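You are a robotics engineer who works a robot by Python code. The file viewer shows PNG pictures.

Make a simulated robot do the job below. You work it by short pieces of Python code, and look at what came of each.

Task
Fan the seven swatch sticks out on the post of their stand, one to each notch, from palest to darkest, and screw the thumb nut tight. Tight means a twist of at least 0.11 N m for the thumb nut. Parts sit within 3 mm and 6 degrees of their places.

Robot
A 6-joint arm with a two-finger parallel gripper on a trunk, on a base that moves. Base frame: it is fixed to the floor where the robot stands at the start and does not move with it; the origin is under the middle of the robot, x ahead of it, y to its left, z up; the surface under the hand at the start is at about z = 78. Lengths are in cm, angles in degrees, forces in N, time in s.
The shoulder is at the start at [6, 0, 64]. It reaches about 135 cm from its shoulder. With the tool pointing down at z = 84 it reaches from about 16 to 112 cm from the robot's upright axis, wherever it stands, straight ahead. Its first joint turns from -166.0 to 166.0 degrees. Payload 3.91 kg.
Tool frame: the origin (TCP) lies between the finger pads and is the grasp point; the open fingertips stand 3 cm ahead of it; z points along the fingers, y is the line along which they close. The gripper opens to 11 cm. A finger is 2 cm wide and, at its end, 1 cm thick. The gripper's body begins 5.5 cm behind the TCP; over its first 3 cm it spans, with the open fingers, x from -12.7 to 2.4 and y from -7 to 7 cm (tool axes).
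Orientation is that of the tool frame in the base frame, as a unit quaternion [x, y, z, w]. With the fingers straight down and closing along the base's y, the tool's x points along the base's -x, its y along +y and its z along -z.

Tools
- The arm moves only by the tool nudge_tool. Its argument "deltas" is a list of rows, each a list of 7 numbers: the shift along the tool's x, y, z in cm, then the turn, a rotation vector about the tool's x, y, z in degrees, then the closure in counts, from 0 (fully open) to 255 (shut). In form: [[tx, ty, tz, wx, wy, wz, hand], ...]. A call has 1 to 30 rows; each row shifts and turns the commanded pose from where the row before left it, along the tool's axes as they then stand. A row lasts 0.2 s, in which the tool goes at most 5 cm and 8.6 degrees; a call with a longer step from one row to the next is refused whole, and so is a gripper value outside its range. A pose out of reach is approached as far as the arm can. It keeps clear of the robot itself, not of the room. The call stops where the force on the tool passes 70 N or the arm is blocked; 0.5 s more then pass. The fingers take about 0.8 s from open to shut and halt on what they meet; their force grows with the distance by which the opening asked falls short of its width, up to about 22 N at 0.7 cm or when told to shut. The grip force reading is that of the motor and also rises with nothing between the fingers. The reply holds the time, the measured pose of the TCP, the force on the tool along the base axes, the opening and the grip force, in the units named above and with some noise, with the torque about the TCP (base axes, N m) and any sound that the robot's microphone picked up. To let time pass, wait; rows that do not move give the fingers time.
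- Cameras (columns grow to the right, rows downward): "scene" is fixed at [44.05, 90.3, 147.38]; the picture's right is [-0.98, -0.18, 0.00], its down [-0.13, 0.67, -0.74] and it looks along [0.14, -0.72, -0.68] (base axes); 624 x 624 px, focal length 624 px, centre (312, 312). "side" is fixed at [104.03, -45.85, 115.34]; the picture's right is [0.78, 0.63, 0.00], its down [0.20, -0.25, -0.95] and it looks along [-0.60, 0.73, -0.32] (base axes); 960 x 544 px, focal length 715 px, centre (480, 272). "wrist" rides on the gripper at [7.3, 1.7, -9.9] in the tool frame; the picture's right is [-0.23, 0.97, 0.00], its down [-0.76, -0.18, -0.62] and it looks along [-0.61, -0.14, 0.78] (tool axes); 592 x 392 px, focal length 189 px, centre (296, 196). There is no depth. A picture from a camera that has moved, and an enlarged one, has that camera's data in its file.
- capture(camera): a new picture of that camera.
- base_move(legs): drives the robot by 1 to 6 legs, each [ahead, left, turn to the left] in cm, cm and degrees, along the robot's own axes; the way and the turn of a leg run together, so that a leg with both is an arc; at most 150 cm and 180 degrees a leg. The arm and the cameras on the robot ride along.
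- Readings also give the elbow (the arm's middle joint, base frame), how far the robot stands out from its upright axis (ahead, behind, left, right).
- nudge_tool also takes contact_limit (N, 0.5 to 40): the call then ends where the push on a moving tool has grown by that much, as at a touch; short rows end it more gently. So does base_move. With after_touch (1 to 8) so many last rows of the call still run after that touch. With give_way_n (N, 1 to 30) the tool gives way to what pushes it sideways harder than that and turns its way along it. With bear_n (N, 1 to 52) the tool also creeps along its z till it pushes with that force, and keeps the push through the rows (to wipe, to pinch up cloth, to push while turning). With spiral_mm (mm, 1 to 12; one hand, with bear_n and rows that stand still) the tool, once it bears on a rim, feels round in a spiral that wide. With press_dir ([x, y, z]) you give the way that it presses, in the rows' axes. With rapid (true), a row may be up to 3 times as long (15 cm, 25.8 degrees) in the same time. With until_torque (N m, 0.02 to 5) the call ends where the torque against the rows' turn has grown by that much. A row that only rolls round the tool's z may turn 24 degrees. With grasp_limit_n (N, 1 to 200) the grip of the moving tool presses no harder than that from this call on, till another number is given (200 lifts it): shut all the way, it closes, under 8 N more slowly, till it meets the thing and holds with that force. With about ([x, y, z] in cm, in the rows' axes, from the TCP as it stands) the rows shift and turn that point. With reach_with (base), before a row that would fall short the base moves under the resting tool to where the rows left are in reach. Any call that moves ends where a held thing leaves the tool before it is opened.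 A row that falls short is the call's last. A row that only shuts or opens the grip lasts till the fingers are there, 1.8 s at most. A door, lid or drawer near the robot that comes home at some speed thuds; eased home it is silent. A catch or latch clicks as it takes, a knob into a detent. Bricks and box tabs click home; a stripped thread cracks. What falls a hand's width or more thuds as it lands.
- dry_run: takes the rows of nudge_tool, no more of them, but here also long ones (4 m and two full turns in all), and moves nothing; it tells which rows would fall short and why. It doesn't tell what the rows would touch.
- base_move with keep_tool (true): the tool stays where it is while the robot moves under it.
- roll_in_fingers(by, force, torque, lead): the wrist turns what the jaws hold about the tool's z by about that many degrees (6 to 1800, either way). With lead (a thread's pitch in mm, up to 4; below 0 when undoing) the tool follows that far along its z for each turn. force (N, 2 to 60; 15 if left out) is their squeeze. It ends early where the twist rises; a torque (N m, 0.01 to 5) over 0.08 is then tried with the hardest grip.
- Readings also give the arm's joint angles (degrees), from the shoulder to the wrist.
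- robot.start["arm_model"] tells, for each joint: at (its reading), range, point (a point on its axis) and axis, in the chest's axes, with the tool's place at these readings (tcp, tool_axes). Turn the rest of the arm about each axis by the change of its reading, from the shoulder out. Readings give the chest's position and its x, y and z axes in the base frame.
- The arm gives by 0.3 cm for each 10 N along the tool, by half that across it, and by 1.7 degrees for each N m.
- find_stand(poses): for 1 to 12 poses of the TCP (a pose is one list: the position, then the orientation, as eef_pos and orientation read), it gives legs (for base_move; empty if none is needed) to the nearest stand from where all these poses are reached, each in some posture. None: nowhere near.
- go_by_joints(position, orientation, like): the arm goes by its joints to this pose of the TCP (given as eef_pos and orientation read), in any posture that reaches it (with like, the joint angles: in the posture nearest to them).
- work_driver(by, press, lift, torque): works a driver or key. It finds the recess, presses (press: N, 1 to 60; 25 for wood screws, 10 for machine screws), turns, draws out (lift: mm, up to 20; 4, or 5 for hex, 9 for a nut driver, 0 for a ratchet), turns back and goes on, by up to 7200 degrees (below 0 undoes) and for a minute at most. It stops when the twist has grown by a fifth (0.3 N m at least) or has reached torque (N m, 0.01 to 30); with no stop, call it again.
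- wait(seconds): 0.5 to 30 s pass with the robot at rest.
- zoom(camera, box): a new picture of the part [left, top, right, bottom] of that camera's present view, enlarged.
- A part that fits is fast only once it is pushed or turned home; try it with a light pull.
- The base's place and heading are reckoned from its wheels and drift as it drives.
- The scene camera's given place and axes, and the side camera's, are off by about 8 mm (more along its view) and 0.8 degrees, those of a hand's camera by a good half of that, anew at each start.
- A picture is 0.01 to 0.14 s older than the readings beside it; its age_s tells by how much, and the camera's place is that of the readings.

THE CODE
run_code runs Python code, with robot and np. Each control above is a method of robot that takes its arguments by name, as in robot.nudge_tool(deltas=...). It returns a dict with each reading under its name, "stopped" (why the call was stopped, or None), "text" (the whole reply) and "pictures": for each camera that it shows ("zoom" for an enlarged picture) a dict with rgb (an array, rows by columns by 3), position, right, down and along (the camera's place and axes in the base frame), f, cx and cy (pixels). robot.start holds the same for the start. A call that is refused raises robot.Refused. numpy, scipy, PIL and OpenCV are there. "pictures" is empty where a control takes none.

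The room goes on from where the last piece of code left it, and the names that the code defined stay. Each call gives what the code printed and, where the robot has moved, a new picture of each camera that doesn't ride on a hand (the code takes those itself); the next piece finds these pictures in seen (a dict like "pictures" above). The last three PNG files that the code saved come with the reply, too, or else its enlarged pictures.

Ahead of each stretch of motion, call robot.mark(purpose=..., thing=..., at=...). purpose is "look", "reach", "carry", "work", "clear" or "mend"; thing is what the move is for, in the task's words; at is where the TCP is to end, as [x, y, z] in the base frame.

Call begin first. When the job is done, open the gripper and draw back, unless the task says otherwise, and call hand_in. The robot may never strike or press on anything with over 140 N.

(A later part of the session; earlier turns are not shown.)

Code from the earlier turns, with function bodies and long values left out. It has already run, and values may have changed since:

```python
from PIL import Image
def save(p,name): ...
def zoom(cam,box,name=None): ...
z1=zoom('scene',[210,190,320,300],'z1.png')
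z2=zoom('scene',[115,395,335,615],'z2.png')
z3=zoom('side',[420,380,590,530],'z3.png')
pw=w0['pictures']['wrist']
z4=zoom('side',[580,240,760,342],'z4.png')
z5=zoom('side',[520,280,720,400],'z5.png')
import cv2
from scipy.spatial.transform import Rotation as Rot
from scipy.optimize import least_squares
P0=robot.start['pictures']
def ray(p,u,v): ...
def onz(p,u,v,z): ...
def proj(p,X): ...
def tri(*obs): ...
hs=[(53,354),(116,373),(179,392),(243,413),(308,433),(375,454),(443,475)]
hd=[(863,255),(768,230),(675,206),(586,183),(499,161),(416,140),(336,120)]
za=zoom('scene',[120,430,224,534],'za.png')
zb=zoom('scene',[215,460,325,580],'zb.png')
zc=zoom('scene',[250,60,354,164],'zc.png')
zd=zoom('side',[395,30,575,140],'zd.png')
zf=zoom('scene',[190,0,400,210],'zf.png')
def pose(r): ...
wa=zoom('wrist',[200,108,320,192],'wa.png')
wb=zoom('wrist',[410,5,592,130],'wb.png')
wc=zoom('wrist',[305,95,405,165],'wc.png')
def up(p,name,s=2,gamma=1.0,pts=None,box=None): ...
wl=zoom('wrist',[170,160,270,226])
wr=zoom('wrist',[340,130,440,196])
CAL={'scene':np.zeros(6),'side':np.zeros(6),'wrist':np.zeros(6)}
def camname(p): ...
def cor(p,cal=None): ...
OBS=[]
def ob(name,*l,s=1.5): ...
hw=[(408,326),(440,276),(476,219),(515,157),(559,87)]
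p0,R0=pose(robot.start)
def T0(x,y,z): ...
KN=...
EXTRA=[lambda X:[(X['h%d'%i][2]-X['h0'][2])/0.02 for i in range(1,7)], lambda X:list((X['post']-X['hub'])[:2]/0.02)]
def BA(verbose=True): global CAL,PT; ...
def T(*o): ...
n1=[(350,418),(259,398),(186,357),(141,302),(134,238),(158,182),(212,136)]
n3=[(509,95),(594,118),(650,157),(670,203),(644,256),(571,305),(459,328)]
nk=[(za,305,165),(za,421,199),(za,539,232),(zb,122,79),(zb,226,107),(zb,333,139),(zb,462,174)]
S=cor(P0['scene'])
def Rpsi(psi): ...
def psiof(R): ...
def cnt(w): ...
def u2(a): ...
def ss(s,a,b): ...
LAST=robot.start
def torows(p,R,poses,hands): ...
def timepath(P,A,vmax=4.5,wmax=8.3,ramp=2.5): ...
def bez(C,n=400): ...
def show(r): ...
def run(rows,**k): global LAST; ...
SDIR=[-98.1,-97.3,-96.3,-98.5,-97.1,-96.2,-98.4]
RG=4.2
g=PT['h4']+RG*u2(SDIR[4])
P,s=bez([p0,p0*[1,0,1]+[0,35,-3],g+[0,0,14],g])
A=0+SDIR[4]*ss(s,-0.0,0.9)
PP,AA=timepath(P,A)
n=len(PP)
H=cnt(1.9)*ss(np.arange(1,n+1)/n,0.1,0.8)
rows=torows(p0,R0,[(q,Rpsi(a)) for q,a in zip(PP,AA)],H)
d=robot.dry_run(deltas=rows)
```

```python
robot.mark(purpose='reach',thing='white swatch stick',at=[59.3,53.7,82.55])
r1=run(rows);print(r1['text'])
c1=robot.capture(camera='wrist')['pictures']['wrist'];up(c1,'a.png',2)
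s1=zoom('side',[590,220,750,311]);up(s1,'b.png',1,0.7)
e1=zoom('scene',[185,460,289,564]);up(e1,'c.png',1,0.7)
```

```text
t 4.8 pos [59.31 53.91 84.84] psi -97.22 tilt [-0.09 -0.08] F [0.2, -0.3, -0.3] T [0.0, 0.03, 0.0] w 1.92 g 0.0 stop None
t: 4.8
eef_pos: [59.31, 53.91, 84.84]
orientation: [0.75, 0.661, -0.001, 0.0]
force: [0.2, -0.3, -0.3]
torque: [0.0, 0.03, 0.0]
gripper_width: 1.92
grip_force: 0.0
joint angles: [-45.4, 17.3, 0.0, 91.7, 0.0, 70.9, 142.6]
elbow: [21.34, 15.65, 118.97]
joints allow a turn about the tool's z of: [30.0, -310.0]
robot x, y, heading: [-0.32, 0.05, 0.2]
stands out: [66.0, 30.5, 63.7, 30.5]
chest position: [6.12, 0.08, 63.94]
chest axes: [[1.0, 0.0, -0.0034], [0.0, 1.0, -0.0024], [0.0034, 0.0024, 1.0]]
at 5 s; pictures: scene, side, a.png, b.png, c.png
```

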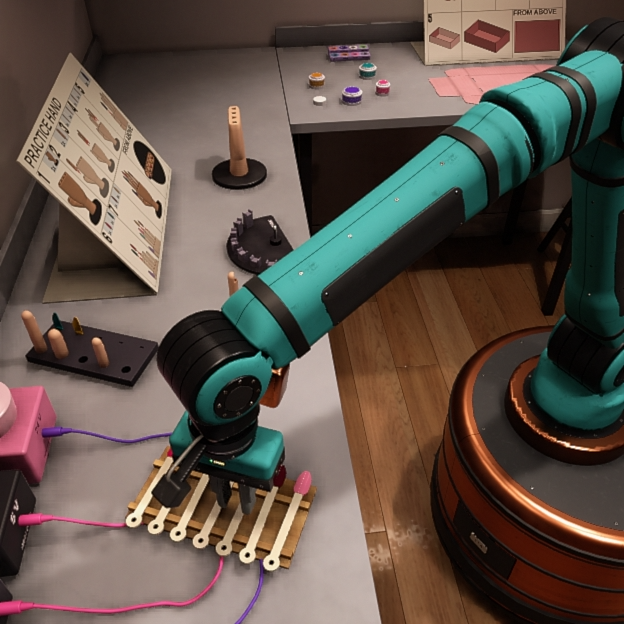

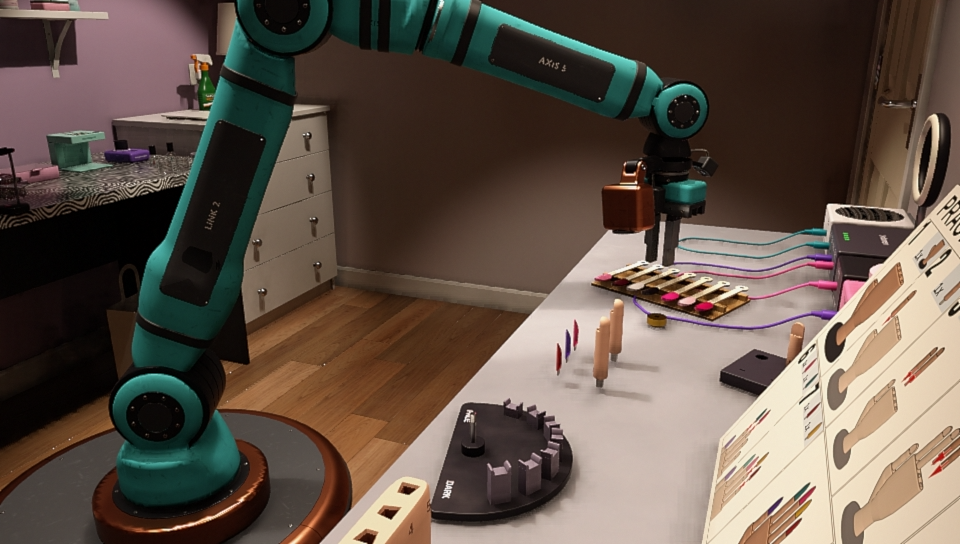

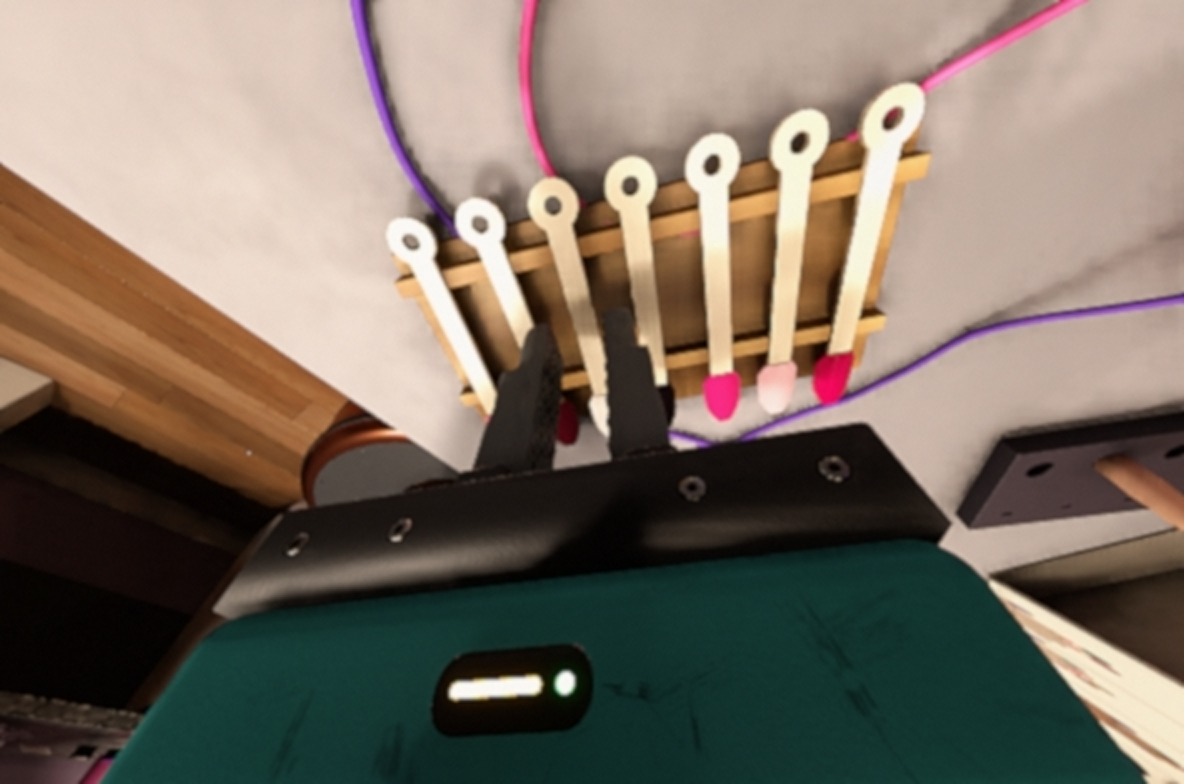

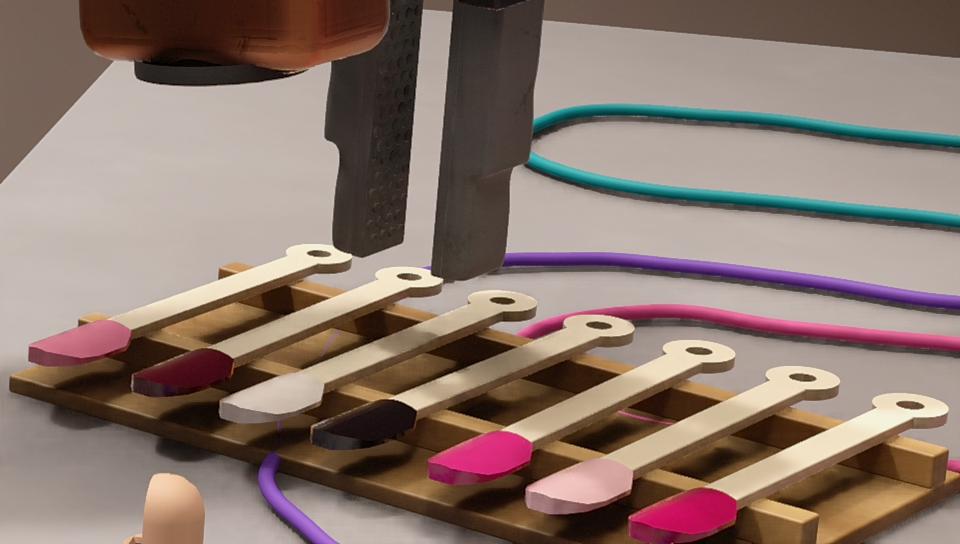

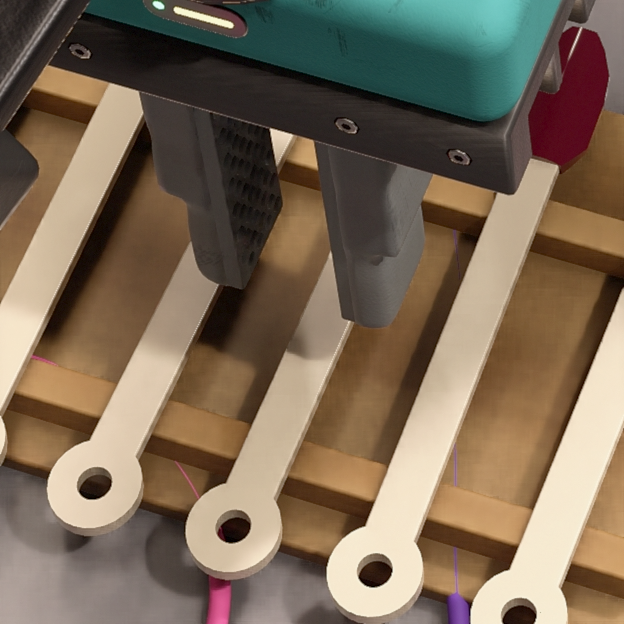

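```python
from scipy.ndimage import map_coordinates,gaussian_filter
def boxat(cam,X,pic=None,k=6):
    base=cor(pic if pic is not None else P0[cam]);h,w=base['rgb'].shape[:2]
    u,v=proj(base,X);bw,bh=int(np.ceil(w/k)),int(np.ceil(h/k))
    l=int(np.clip(round(u-bw/2),0,w-bw));t=int(np.clip(round(v-bh/2),0,h-bh));return [l,t,l+bw,t+bh]
def eyefit(p,X,r0=0.55,r1=0.1,it=3,thr=14):
    q=cor(p);im=gaussian_filter(p['rgb'].astype(float),(0.7,0.7,0));X=np.array(X,float)
    for _ in range(it):
        E=[]
        for a in np.arange(0,360,6):
            rr=np.linspace(r0,r1,120);W=X+rr[:,None]*u2(a);uv=proj(q,W)-0.5
            v=np.stack([map_coordinates(im[...,c],[uv[:,1],uv[:,0]],order=1,mode='nearest') for c in range(3)],1)
            dv=np.abs(v-v[:8].mean(0)).max(1);i=np.argmax(dv>thr)
            if dv[i]>thr:
                gr=np.abs(np.gradient(v,axis=0)).sum(1);j=i
                while j<119 and gr[j+1]>=gr[j]*0.999: j+=1
                E.append(W[j])
        E=np.array(E)
        s=least_squares(lambda c:np.hypot(*(E[:,:2]-c[:2]).T)-c[2],[X[0],X[1],.33],loss='soft_l1',f_scale=.005)
        X[:2]=s.x[:2]
    return X,s.x[2],np.median(np.abs(s.fun)),proj(q,X),proj(q,E)
pA,RA=pose(r1)
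def TA(x,y,z): return pA+RA@np.array([x,y,z])
hw_=0.96
KN+=[(s1,TA(-1,-hw_,3),361,258,.05),(s1,TA(1,-hw_,3),403,243,.05),(s1,TA(-1,hw_,3),433,274,.05),(e1,TA(1,hw_,3),243,290,.05),(e1,TA(-1,hw_,3),283,203,.05),(e1,TA(1,-hw_,3),341,317,.05)]
rough=[(893,117),(800,141),(712,164),(630,184),(553,204),(480,224),(412,241)]
tiles=[];WH=[]
for i,(u,v) in enumerate(rough):
    X=onz(cor(c1),u/2,v/2,79.94)
    z=zoom('wrist',boxat('wrist',X,c1));X,rad,e,uv,E=eyefit(z,X);print(i,X,PT['h%d'%i],round(rad,3),round(e,4));WH.append((z,*uv))
    a=z['rgb'].copy()
    for x,y in E: cv2.circle(a,(int(x),int(y)),1,(0,255,0),-1)
    tiles.append(a[76:316,176:416])
wf=zoom('wrist',[240,135,339,201]);up(wf,'b.png',2,0.6)
Image.fromarray(np.vstack([np.hstack(tiles[:4]),np.hstack(tiles[4:]+tiles[:1])])).save('a.png')
```

```text
0 [70.9  56.85 79.94] [71.2  56.46 79.94] 0.328 0.001
1 [68.12 57.2  79.94] [68.36 56.8  79.94] 0.326 0.0007
2 [65.33 57.55 79.94] [65.51 57.16 79.95] 0.327 0.0004
3 [62.54 57.9  79.94] [62.67 57.53 79.94] 0.327 0.0002
4 [59.76 58.25 79.94] [59.82 57.87 79.94] 0.327 0.0004
5 [56.98 58.6  79.94] [56.97 58.24 79.94] 0.326 0.0019
6 [54.21 58.95 79.94] [54.14 58.59 79.94] 0.326 0.0025
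at 5 s; pictures: b.png, a.png
```

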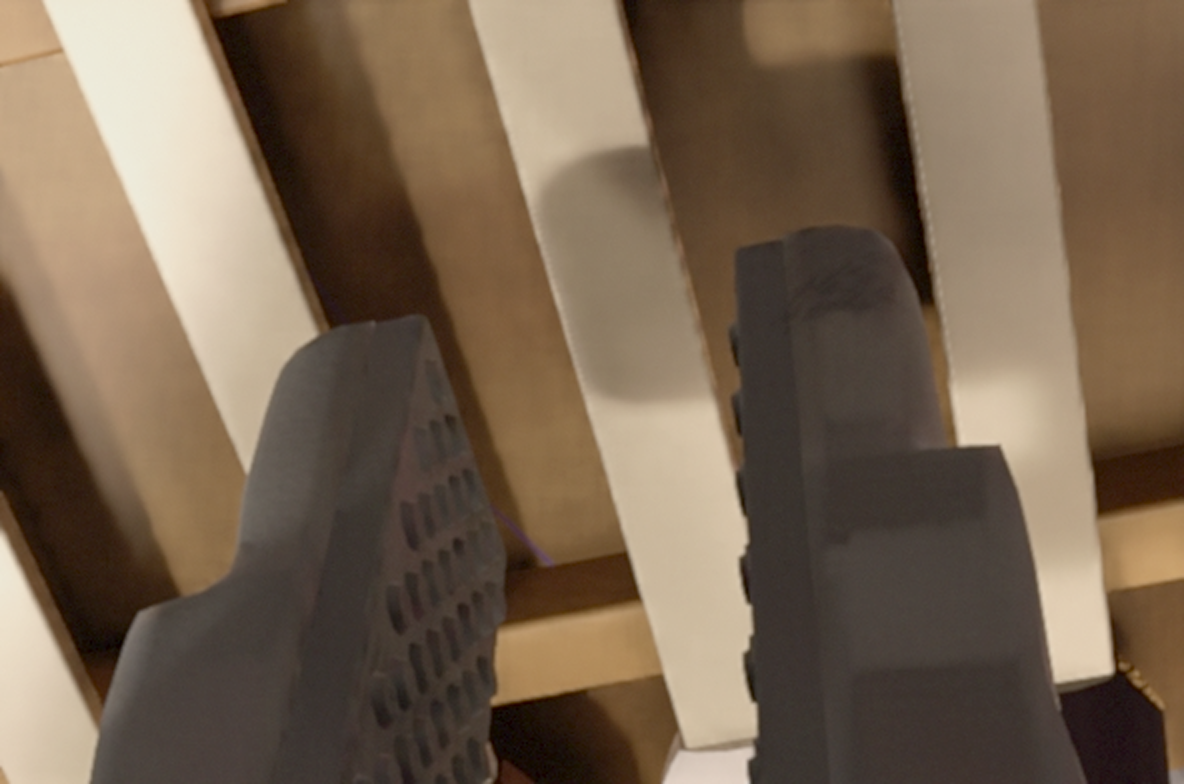

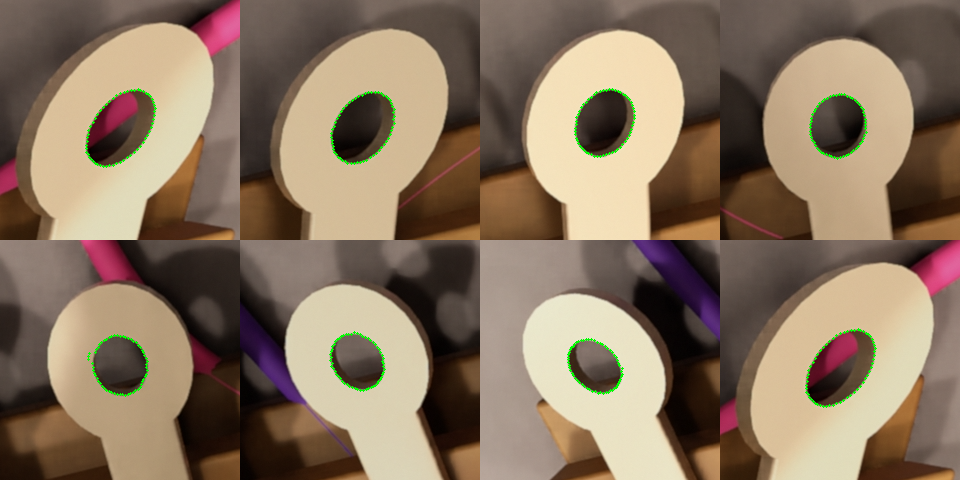

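```python
np.set_printoptions(precision=3,suppress=True,linewidth=160)
for z,u,v in WH[:4]: print(z['position'],z['along'],z['right'])
print(RA.T@(c1['position']-pA), R0.T@(pw['position']-p0))
for i,w in enumerate(WH): ob('h%d'%i,w,s=1.0)
KN+=[(wf,TA(1,-hw_,3),213.5,156.5,.03),(wf,TA(1,hw_,3),367.5,124,.03)]
# sharper fixed-camera eye centres
for i in range(7):
    for p_ in (s1,e1,za,zb):
        uv=proj(cor(p_),PT['h%d'%i]);h,w=p_['rgb'].shape[:2]
        if 35<uv[0]<w-35 and 35<uv[1]<h-35:
            X,rad,e,uv2,E=eyefit(p_,PT['h%d'%i]);print(i,camname(p_),uv2,uv2-uv,round(rad,3),round(e,4));ob('h%d'%i,(p_,*uv2),s=1.0)
BA()
```

```text
[61.94 60.94 94.75] [-0.217 -0.586 -0.781] [ 0.938 -0.346 -0.001]
[61.94 60.94 94.75] [-0.217 -0.586 -0.781] [ 0.938 -0.346 -0.001]
[61.94 60.94 94.75] [-0.217 -0.586 -0.781] [ 0.938 -0.346 -0.001]
[61.94 60.94 94.75] [-0.217 -0.586 -0.781] [ 0.938 -0.346 -0.001]
[ 7.29   1.713 -9.923] [ 7.46   1.76  -9.939]
0 side [910.423 405.13 ] [0.902 0.1  ] 0.336 0.0137
0 scene [ 82.993 538.632] [0.122 0.136] 0.333 0.0027
1 side [802.721 377.607] [0.318 0.028] 0.335 0.0126
1 scene [214.475 579.384] [0.76  0.605] 0.332 0.0028
2 side [699.362 351.107] [1.181 0.353] 0.335 0.0122
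3 side [599.094 325.511] [0.36  0.382] 0.336 0.0176
3 scene [ 94.547 483.26 ] [0.997 0.08 ] 0.333 0.0021
4 side [502.616 300.749] [0.887 0.351] 0.33 0.0114
4 scene [233.279 526.397] [0.548 0.75 ] 0.334 0.0033
4 scene [ 72.271 456.173] [0.575 0.599] 0.331 0.0034
5 side [409.333 276.88 ] [0.787 0.483] 0.331 0.0132
5 scene [374.843 570.272] [0.923 0.184] 0.333 0.002
5 scene [194.751 494.265] [0.691 0.176] 0.331 0.0037
6 side [319.351 253.864] [0.645 0.357] 0.335 0.017
6 scene [319.636 532.991] [1.423 0.615] 0.33 0.0027
cost 56.80639062212537 172
{'scene': array([ 0.152,  0.618, -0.194,  0.637,  0.348,  0.168]), 'side': array([ 0.095, -0.608,  0.564,  0.171,  0.181,  0.287]), 'wrist': array([ 0.299,  0.017, -0.028,  0.41 ,  0.058, -0.031])}
h0 [71.187 56.846 79.622] [0.023 0.02  0.028]
h1 [68.33  57.205 79.62 ] [0.02  0.019 0.031]
h2 [65.471 57.566 79.624] [0.018 0.019 0.031]
h3 [62.614 57.928 79.625] [0.016 0.017 0.03 ]
h4 [59.759 58.291 79.626] [0.016 0.017 0.03 ]
h5 [56.906 58.648 79.622] [0.017 0.017 0.029]
h6 [54.054 59.007 79.62 ] [0.022 0.018 0.029]
hub [67.224 -1.192 80.196] [0.071 0.062 0.087]
nut [66.021 39.287 79.312] [0.042 0.055 0.052]
post [67.224 -1.187 83.18 ] [0.07  0.061 0.076]
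trayc1 [71.48  45.268 78.36 ] [0.051 0.059 0.063]
trayc2 [50.84  47.88  78.467] [0.054 0.069 0.072]
res 62 wrist [ 59.514   5.404 106.949] [1.874 3.265]
res 63 wrist [ 57.514  16.404 106.931] [-2.255  1.439]
res 64 wrist [ 59.514  16.404 106.927] [-2.025  3.208]
res 65 side [58.227 53.035 81.843] [2.784 0.018]
res 66 side [58.479 55.019 81.84 ] [ 3.394 -0.696]
res 70 scene [58.479 55.019 81.84 ] [-2.123  1.693]
res 71 wrist [58.479 55.019 81.84 ] [ 1.512 -2.854]
res 72 wrist [60.384 54.777 81.837] [-1.408 -2.249]
at 5 s; pictures: none, as the robot has not moved
```

```python
rr_=robot.capture(camera='wrist');print({k:v for k,v in rr_.items() if k!='pictures'})
az=np.radians(13.08);el=np.arctan2(0.624,0.7815)
al=np.array([-np.sin(el)*np.cos(az),-np.sin(el)*np.sin(az),np.cos(el)]);ri=np.array([-np.sin(az),np.cos(az),0]);MT=np.stack([ri,np.cross(al,ri),al],1)
CT=np.array([7.305,1.698,-9.9])
def tpose(p):
    M=np.stack([p['right'],p['down'],p['along']],1);U,_,Vt=np.linalg.svd(M);R=U@Vt@MT.T
    return p['position']-R@CT,R
def pp(p,R): print(p,'psi %.2f'%psiof(R),'tilt',np.degrees(R[:2,2]))
pp(*tpose(pw));pp(*tpose(c1));pp(*tpose(rr_['pictures']['wrist']))
n0=tpose(pw);nA=tpose(c1);K2=[]
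for i,(p_,W,u,v,s_) in enumerate(KN):
    if i<10: W=n0[0]+n0[1]@(R0.T@(W-p0))
    else: W=nA[0]+nA[1]@(RA.T@(W-pA))
    K2.append((p_,W,u,v,s_))
KN=K2;p0,R0=n0;pA,RA=nA
BA()
```

```text
{'stopped': None, 'text': 'taken', 'taken': ''}
[ 58.384  10.989 109.99 ] psi 0.00 tilt [-0.006 -0.02 ]
[59.331 53.894 84.861] psi -97.20 tilt [-0.056 -0.066]
[59.331 53.894 84.861] psi -97.20 tilt [-0.056 -0.066]
cost 31.54047756335651 172
{'scene': array([ 0.191,  0.447, -0.342,  0.512,  0.344,  0.322]), 'side': array([-0.039, -0.659,  0.313,  0.145,  0.244,  0.293]), 'wrist': array([ 0.362, -0.028, -0.102,  0.371, -0.047,  0.047])}
h0 [71.27  56.866 79.62 ] [0.023 0.02  0.028]
h1 [68.407 57.232 79.621] [0.02  0.019 0.031]
h2 [65.543 57.601 79.623] [0.018 0.019 0.031]
h3 [62.681 57.967 79.622] [0.016 0.017 0.03 ]
h4 [59.819 58.336 79.622] [0.016 0.017 0.03 ]
h5 [56.958 58.7   79.616] [0.017 0.017 0.029]
h6 [54.099 59.066 79.614] [0.022 0.018 0.029]
hub [67.165 -1.214 80.138] [0.071 0.062 0.088]
nut [66.052 39.311 79.302] [0.042 0.056 0.052]
post [67.164 -1.209 83.133] [0.07  0.061 0.077]
trayc1 [71.54  45.277 78.359] [0.051 0.059 0.063]
trayc2 [50.851 47.931 78.447] [0.054 0.069 0.073]
res 62 wrist [ 59.384   5.488 106.992] [2.041 1.696]
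res 66 side [58.501 55.003 81.86 ] [ 2.503 -0.896]
at 5 s; pictures: none, as the robot has not moved
```

```python
ZT=79.62
for i,(p_,u,v) in enumerate(nk):
    X=onz(cor(p_),u,v,ZT);d=X-PT['h%d'%i];SDIR[i]=float(np.degrees(np.arctan2(d[1],d[0])))
print(np.round(SDIR,2))
print('rails',T((za,215,177),(z4,767,359)),T((za,62,432),(z4,884,299)))
def now():
    c=robot.capture(camera='wrist')['pictures']['wrist'];return (*tpose(c),c)
def line(p,R,q,psi,fr,hands):
    from scipy.spatial.transform import Slerp
    sl=Slerp([0,1],Rot.from_matrix([R,Rpsi(psi)]))
    return torows(p,R,[(p+(q-p)*f,sl(f).as_matrix()) for f in fr],hands)
def still(h,n=1): return [[0,0,0,0,0,0,int(round(h))] for _ in range(n)]
ZG=82.2;OPEN=cnt(1.9)
def gpt(i,z=ZG):
    g=PT['h%d'%i]+RG*u2(SDIR[i]);g[2]=z;return g
p,R,_=now();g=gpt(4);print(g)
robot.mark(purpose='reach',thing='white swatch stick',at=[float(x) for x in g])
run(line(p,R,g,SDIR[4],[.3,.75,1],[OPEN]*3)+still(OPEN)+still(255))
p,R,c2=now();pp(p,R)
z=zoom('wrist',boxat('wrist',PT['h4'],c2));X,rad,e,uv,E=eyefit(z,PT['h4']);print(X,rad,e,'tool',R.T@(X-p))
up(c2,'a.png',2)
s2=zoom('side',[590,220,750,311]);up(s2,'b.png',1,0.7)
e2=zoom('scene',[185,460,289,564]);up(e2,'c.png',1,0.7)
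```

```text
[-98.22 -97.36 -96.41 -98.53 -97.23 -96.36 -98.46]
rails (array([71.866, 48.196, 79.318]), 0.0) (array([72.703, 54.554, 79.321]), 0.02)
[59.29  54.169 82.2  ]
t 6.4 pos [59.16 54.   82.35] psi -97.13 tilt [ 0.399 -0.106] F [0.2, -0.2, -0.4] T [0.02, -0.03, -0.01] w 0.9 g 22.2 stop None
[59.003 54.068 82.34 ] psi -97.32 tilt [ 0.274 -0.018]
[59.534 58.323 79.622] 0.33733501808170197 0.0014777574520295766 tool [ 4.288 -0.028  2.719]
at 6 s; pictures: scene, side, a.png, b.png, c.png
```

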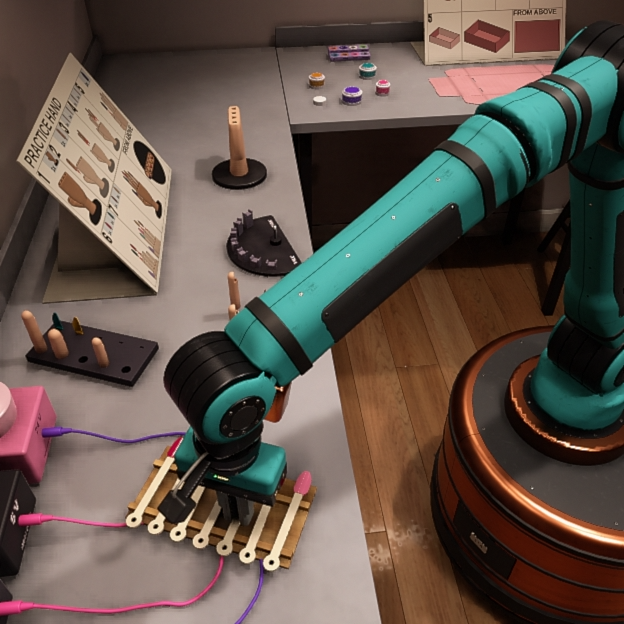

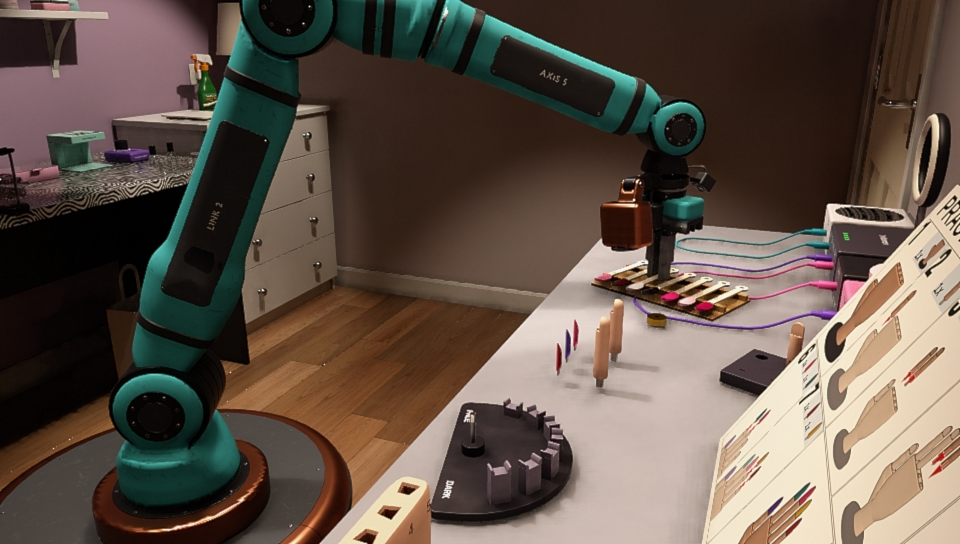

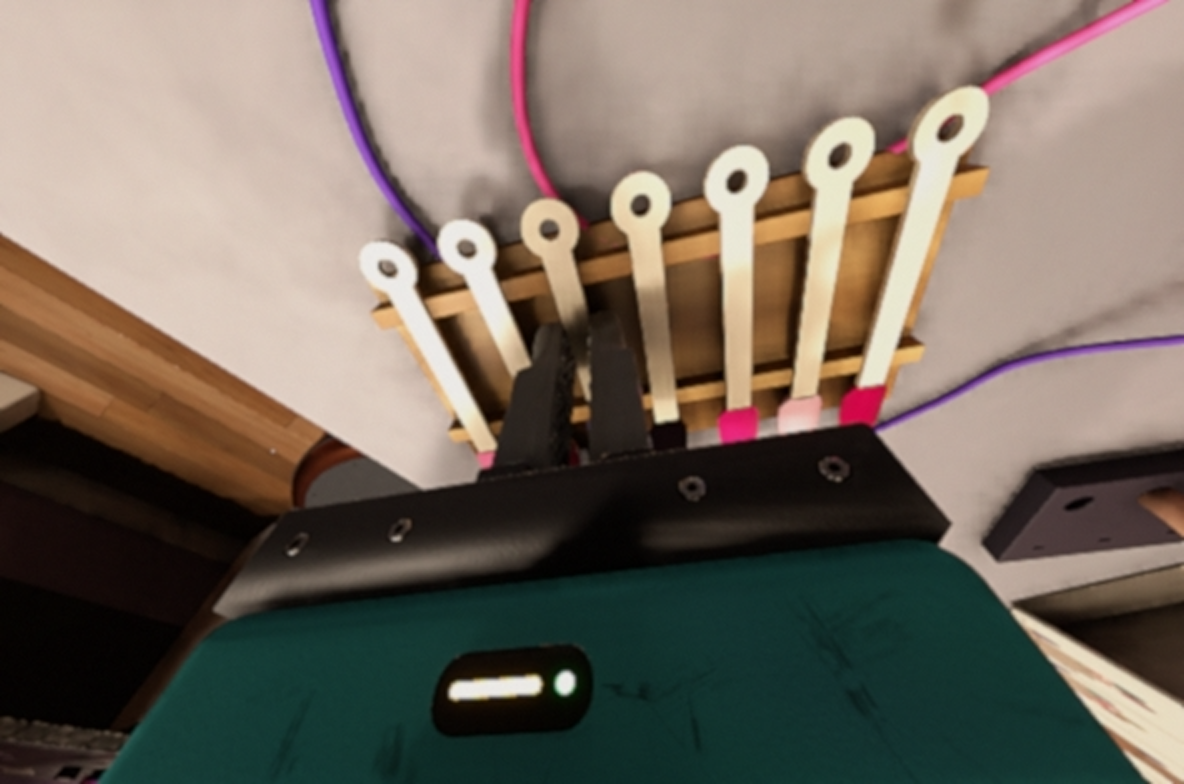

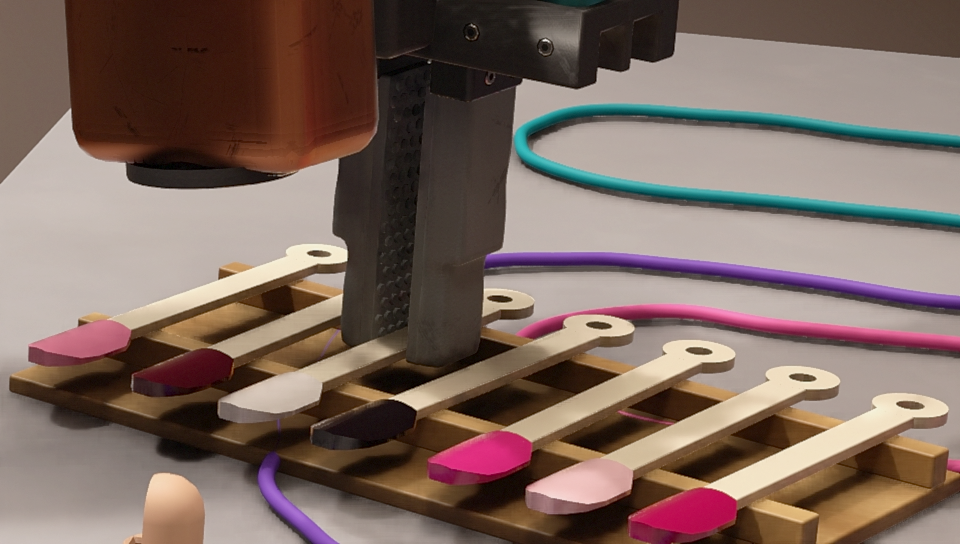

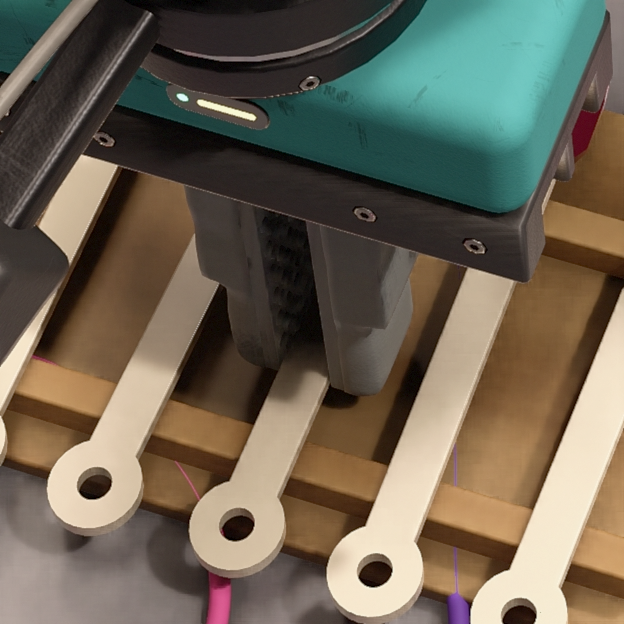

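```python
rB=LAST;print(rB['text'])
WB=[]
for i in range(7):
    z=zoom('wrist',boxat('wrist',PT['h%d'%i],c2));X,rad,e,uv,E=eyefit(z,PT['h%d'%i]+[-.2,0,0]);print(i,X-PT['h%d'%i],round(rad,4),round(e,4));WB.append((z,*uv))
for p_ in (s2,e2):
    X,rad,e,uv,E=eyefit(p_,PT['h4']);print(X-PT['h4'])
wg=zoom('wrist',[240,135,339,201]);up(wg,'a.png',2,0.6)
up(s2,'b.png',4,0.6,box=(300,250,560,420))
up(e2,'c.png',3,0.6,box=(180,250,460,450))
```

```text
t: 6.4
eef_pos: [59.16, 54.0, 82.35]
orientation: [0.75, 0.662, 0.002, 0.003]
force: [0.2, -0.2, -0.4]
mean force: [0.11, 0.09, 0.11]
torque: [0.02, -0.03, -0.01]
gripper_width: 0.9
grip_force: 22.2
joint angles: [-45.6, 17.9, 0.0, 93.6, -0.3, 68.0, 142.9]
elbow: [21.54, 16.22, 119.12]
joints allow a turn about the tool's z of: [30.0, -310.0]
robot x, y, heading: [-0.32, 0.05, 0.2]
stands out: [65.8, 30.5, 63.8, 30.5]
chest position: [6.13, 0.08, 63.94]
chest axes: [[1.0, 0.0, -0.0034], [0.0, 1.0, -0.0025], [0.0034, 0.0025, 1.0]]
0 [-0.243  0.011  0.   ] 0.3354 0.0012
1 [-0.233  0.015  0.   ] 0.3357 0.0017
2 [-0.223  0.018  0.   ] 0.3356 0.0014
3 [-0.218  0.022  0.   ] 0.3369 0.0023
4 [-0.285 -0.012  0.   ] 0.3373 0.0012
5 [-0.209  0.031  0.   ] 0.3361 0.002
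6 [-0.212  0.036  0.   ] 0.3359 0.0021
[-0.152  0.069  0.   ]
[-0.057 -0.047  0.   ]
at 6 s; pictures: a.png, b.png, c.png
```

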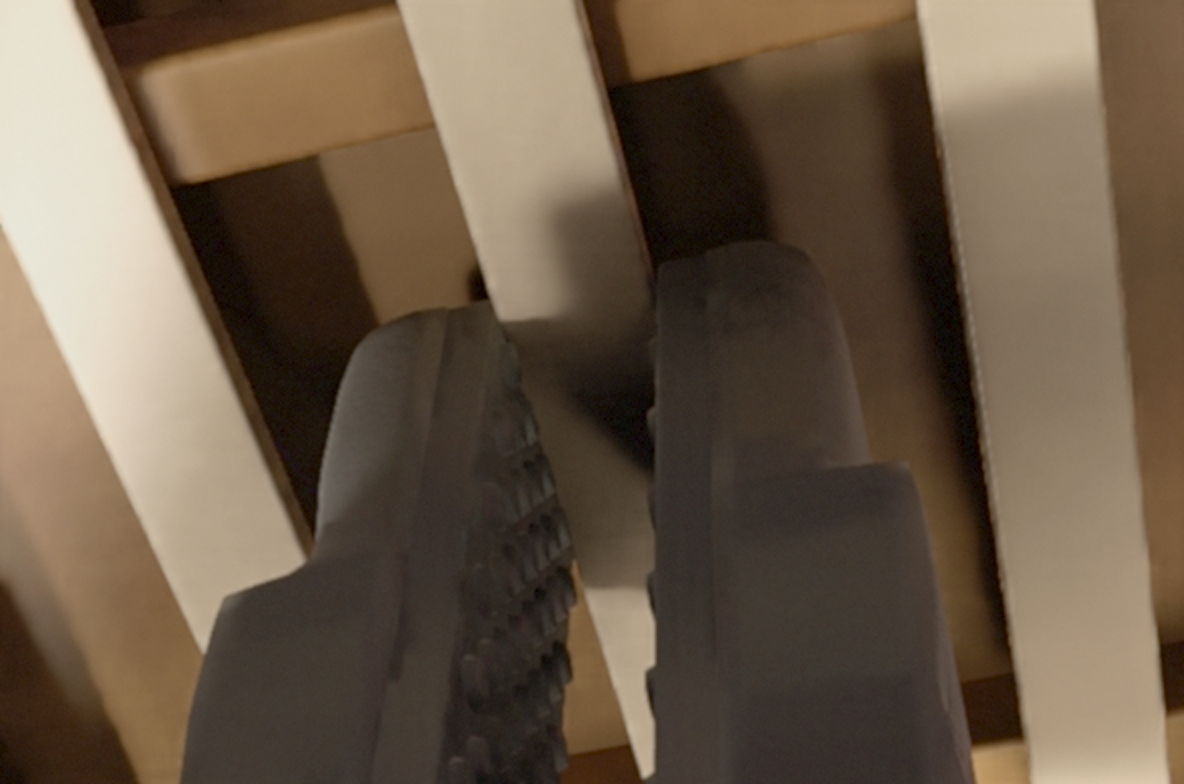

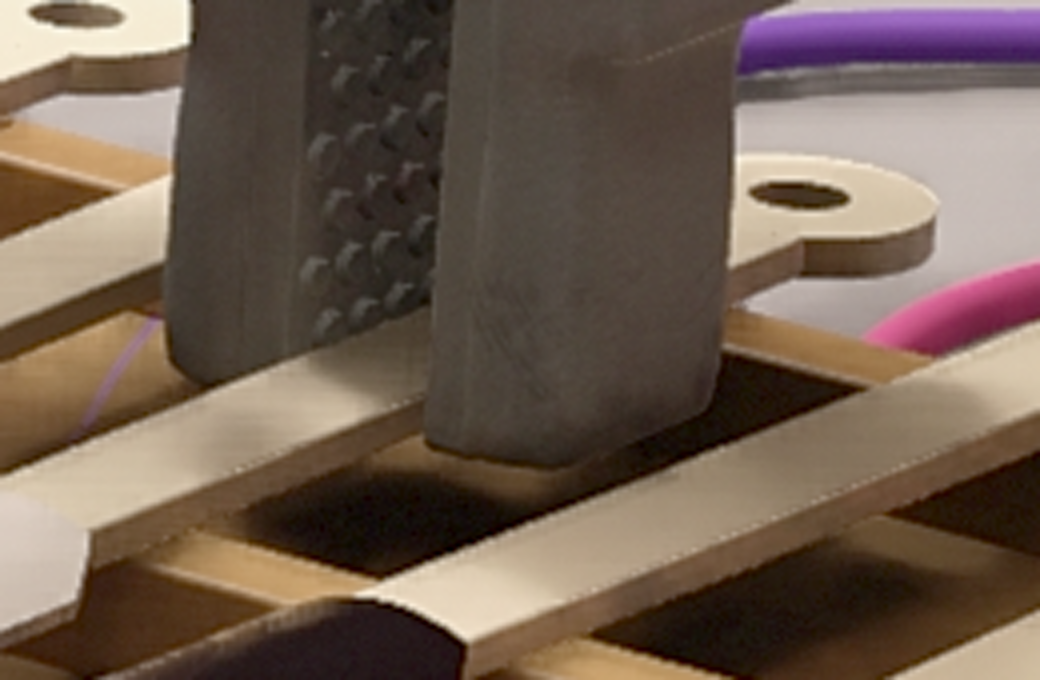

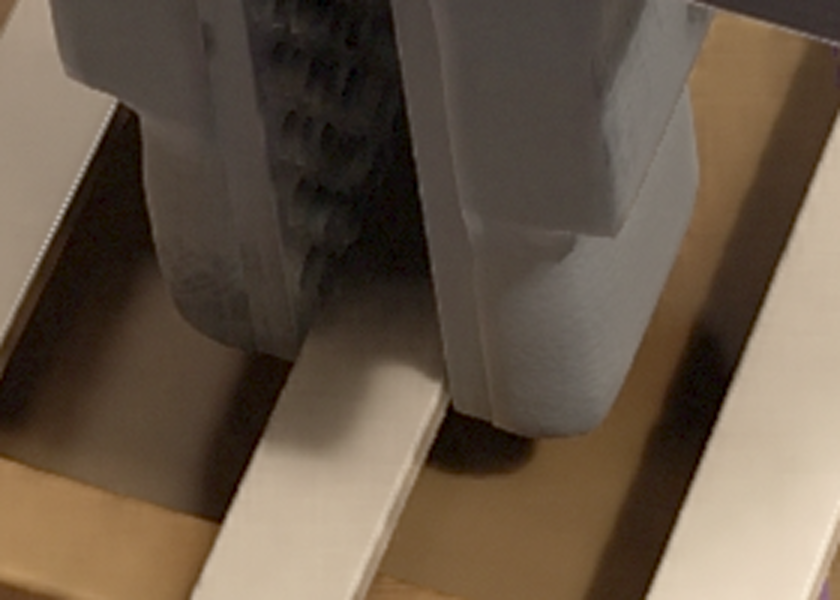

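```python
for a,b in zip(n1,n3):
    X,e=T((z1,*a),(z3,*b));d=X-PT['post'];print(X,e,np.hypot(*d[:2]).round(2),np.degrees(np.arctan2(d[1],d[0])).round(1))
OBST=[(T((z1,122,466),(z5,412,168),(wc,227,350))[0],1.1),(T((P0['scene'],235,305),(z5,474,88),(wc,428,247))[0],1.1),(np.array([64.7,16.6,83.2]),.8),(np.array([63.7,20,83.2]),.8),(np.array([62.7,23.4,83.2]),.8),(np.array([79.4,-21.5,92.2]),2)]
def trap(t,a,b,r):
    tt=np.linspace(a,b,400);v=np.minimum(1,np.minimum(tt-a,b-tt)/r);c=np.cumsum(v);c=(c-c[0])/(c[-1]-c[0]);return np.interp(t,tt,c)
def clearance(poses,stick=True):
    pts=[[x,y,3] for x in(-1,1) for y in(-2.2,2.2)]+[[x,y,-5.5] for x in np.linspace(-12.7,2.4,9) for y in np.linspace(-7,7,8)]
    if stick: pts+=[[x,0,3] for x in np.linspace(-8.3,5.1,20)]
    pts=np.array(pts);out=[]
    for q,Q in poses:
        W=q+pts@Q.T
        out.append(min(np.hypot(np.maximum(0,np.hypot(*(W[:,:2]-o[:2]).T)-r),np.maximum(0,W[:,2]-o[2])).min() for o,r in OBST))
    return np.array(out)
def arc(p,R,q,psi,N,ztop,up_=9,dn=9,lead=2,tail=3):
    t=np.arange(1,N+1);a0=psiof(R)
    f=ss(t,lead,N-tail);z=p[2]+(ztop-p[2])*ss(t,0,up_)+(q[2]-ztop)*ss(t,N-dn,N)
    fa=trap(t,lead,N-1,3.5);tl=Rot.from_matrix(R@Rpsi(a0).T).as_rotvec()
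    return [(np.r_[p[:2]+(q[:2]-p[:2])*f[i],z[i]],Rot.from_rotvec(tl*(1-f[i])).as_matrix()@Rpsi(a0+(psi-a0)*fa[i])) for i in range(N)]
NA=[98.4-22*k for k in range(7)]
def fk(r):
    m=robot.start['arm_model'];p=np.array(m['tcp']);R=np.array(m['tool_axes']).T
    for j in range(6,-1,-1):
        Q=Rot.from_rotvec(np.array(m['axis'][j])*np.radians(r['joint angles'][j]-m['at'][j])).as_matrix();c=np.array(m['point'][j]);p=c+Q@(p-c);R=Q@R
    C=np.array(r['chest axes']).T;return np.array(r['chest position'])+C@p,C@R
for r in (robot.start,r1,rB): pp(*fk(r))
q=PT['post']+4.25*u2(NA[0]);q[2]=86.75
poses=arc(gpt(4),Rpsi(SDIR[4]),q,NA[0],30,93.5)
print(q,clearance(poses).round(1))
rows=torows(gpt(4),Rpsi(SDIR[4]),poses,[255]*30)
print(np.abs(np.array(rows)).max(0));print(robot.dry_run(deltas=rows)['text'])
```

```text
[66.131  6.374 80.108] 0.01 7.65 97.8
[69.025  6.306 80.443] 0.01 7.74 76.1
[71.651  5.068 80.775] 0.03 7.72 54.4
[73.631  2.977 81.157] 0.05 7.7 32.9
[74.679  0.109 81.503] 0.01 7.63 9.9
[74.663 -2.881 81.692] 0.01 7.68 -12.6
[73.464 -5.501 81.947] 0.04 7.62 -34.3
[ 58.068  10.935 110.146] psi -0.00 tilt [0.096 0.018]
[58.881 53.728 85.123] psi -97.20 tilt [ 0.018 -0.052]
[58.831 53.899 82.575] psi -97.19 tilt [0.496 0.034]
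[66.543  2.996 86.75 ] [15.1 15.2 15.4 15.6 16.1 16.3 15.9 14.3 12.6 10.8  9.2  7.7  6.5  5.2  4.3  4.2  4.6  3.8  3.7  3.7  3.9  4.   4.1  4.5  5.2  5.8  5.2  4.8  4.7  4.7]
[  2.284   3.019   1.876   0.      0.      8.325 255.   ]
every row is in reach
at 6 s; pictures: scene, side
```

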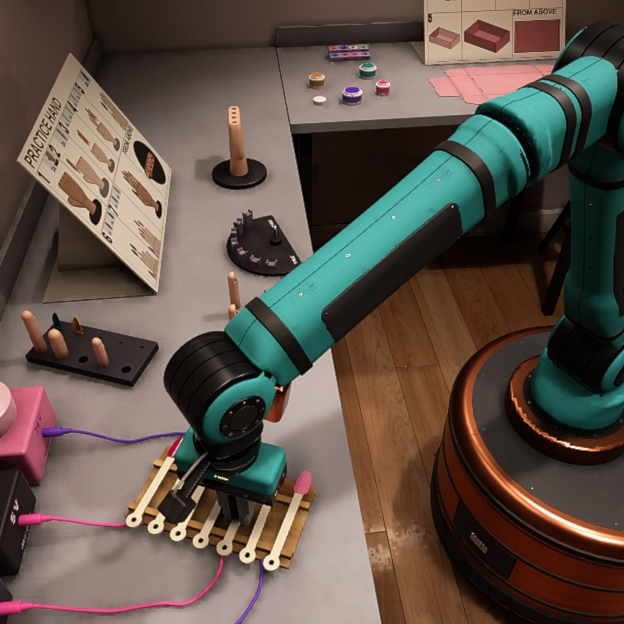

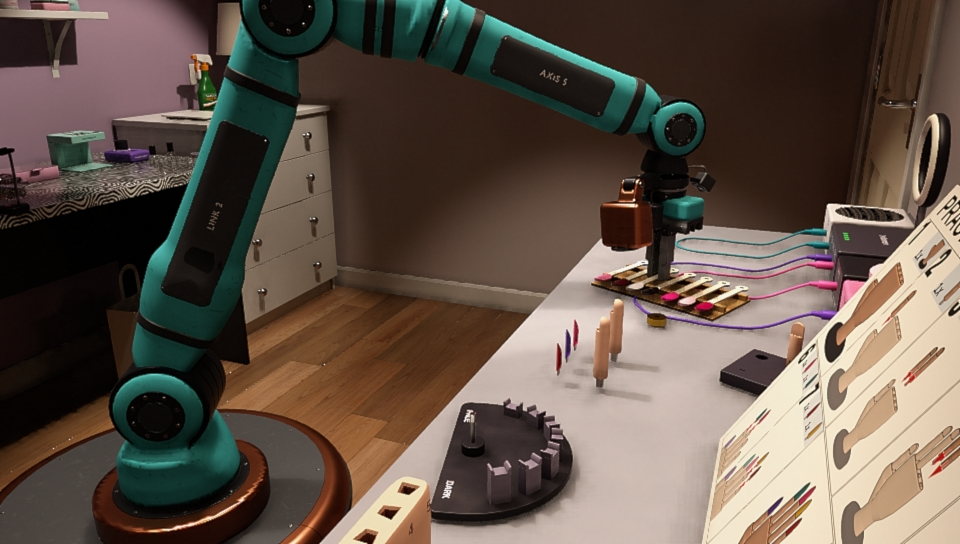

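```python
NA=[98.1-22*k for k in range(7)]
q=PT['post']+4.28*u2(NA[0]);q[2]=86.7
poses=arc(gpt(4),Rpsi(SDIR[4]),q,NA[0],30,93.5)
rows=torows(gpt(4),Rpsi(SDIR[4]),poses,[255]*30)
robot.mark(purpose='carry',thing='white swatch stick',at=[float(q[0]),float(q[1]),83.2])
rC=run(rows);CMD=poses[-1]
p,R,c3=now();pp(*CMD);pp(p,R);pp(*fk(rC))
w3=zoom('wrist',boxat('wrist',PT['post'],c3));up(w3,'a.png',2,0.8)
s3=zoom('side',boxat('side',PT['post']+[0,3,-1]));up(s3,'b.png',1,0.7)
e3=zoom('scene',boxat('scene',PT['post']+[0,3,-1]));up(e3,'c.png',1,0.7)
```

```text
t 13.6 pos [66.3   2.99 86.72] psi 98.19 tilt [ 0. -0.] F [0.2, -0.1, 0.1] T [0.01, -0.01, -0.02] w 0.9 g 21.9 stop None
[66.561  3.029 86.7  ] psi 98.10 tilt [0. 0.]
[66.256  2.853 86.799] psi 98.26 tilt [-0.085  0.   ]
[66.136  2.84  86.932] psi 98.20 tilt [0.057 0.015]
at 14 s; pictures: scene, side, a.png, b.png, c.png
```

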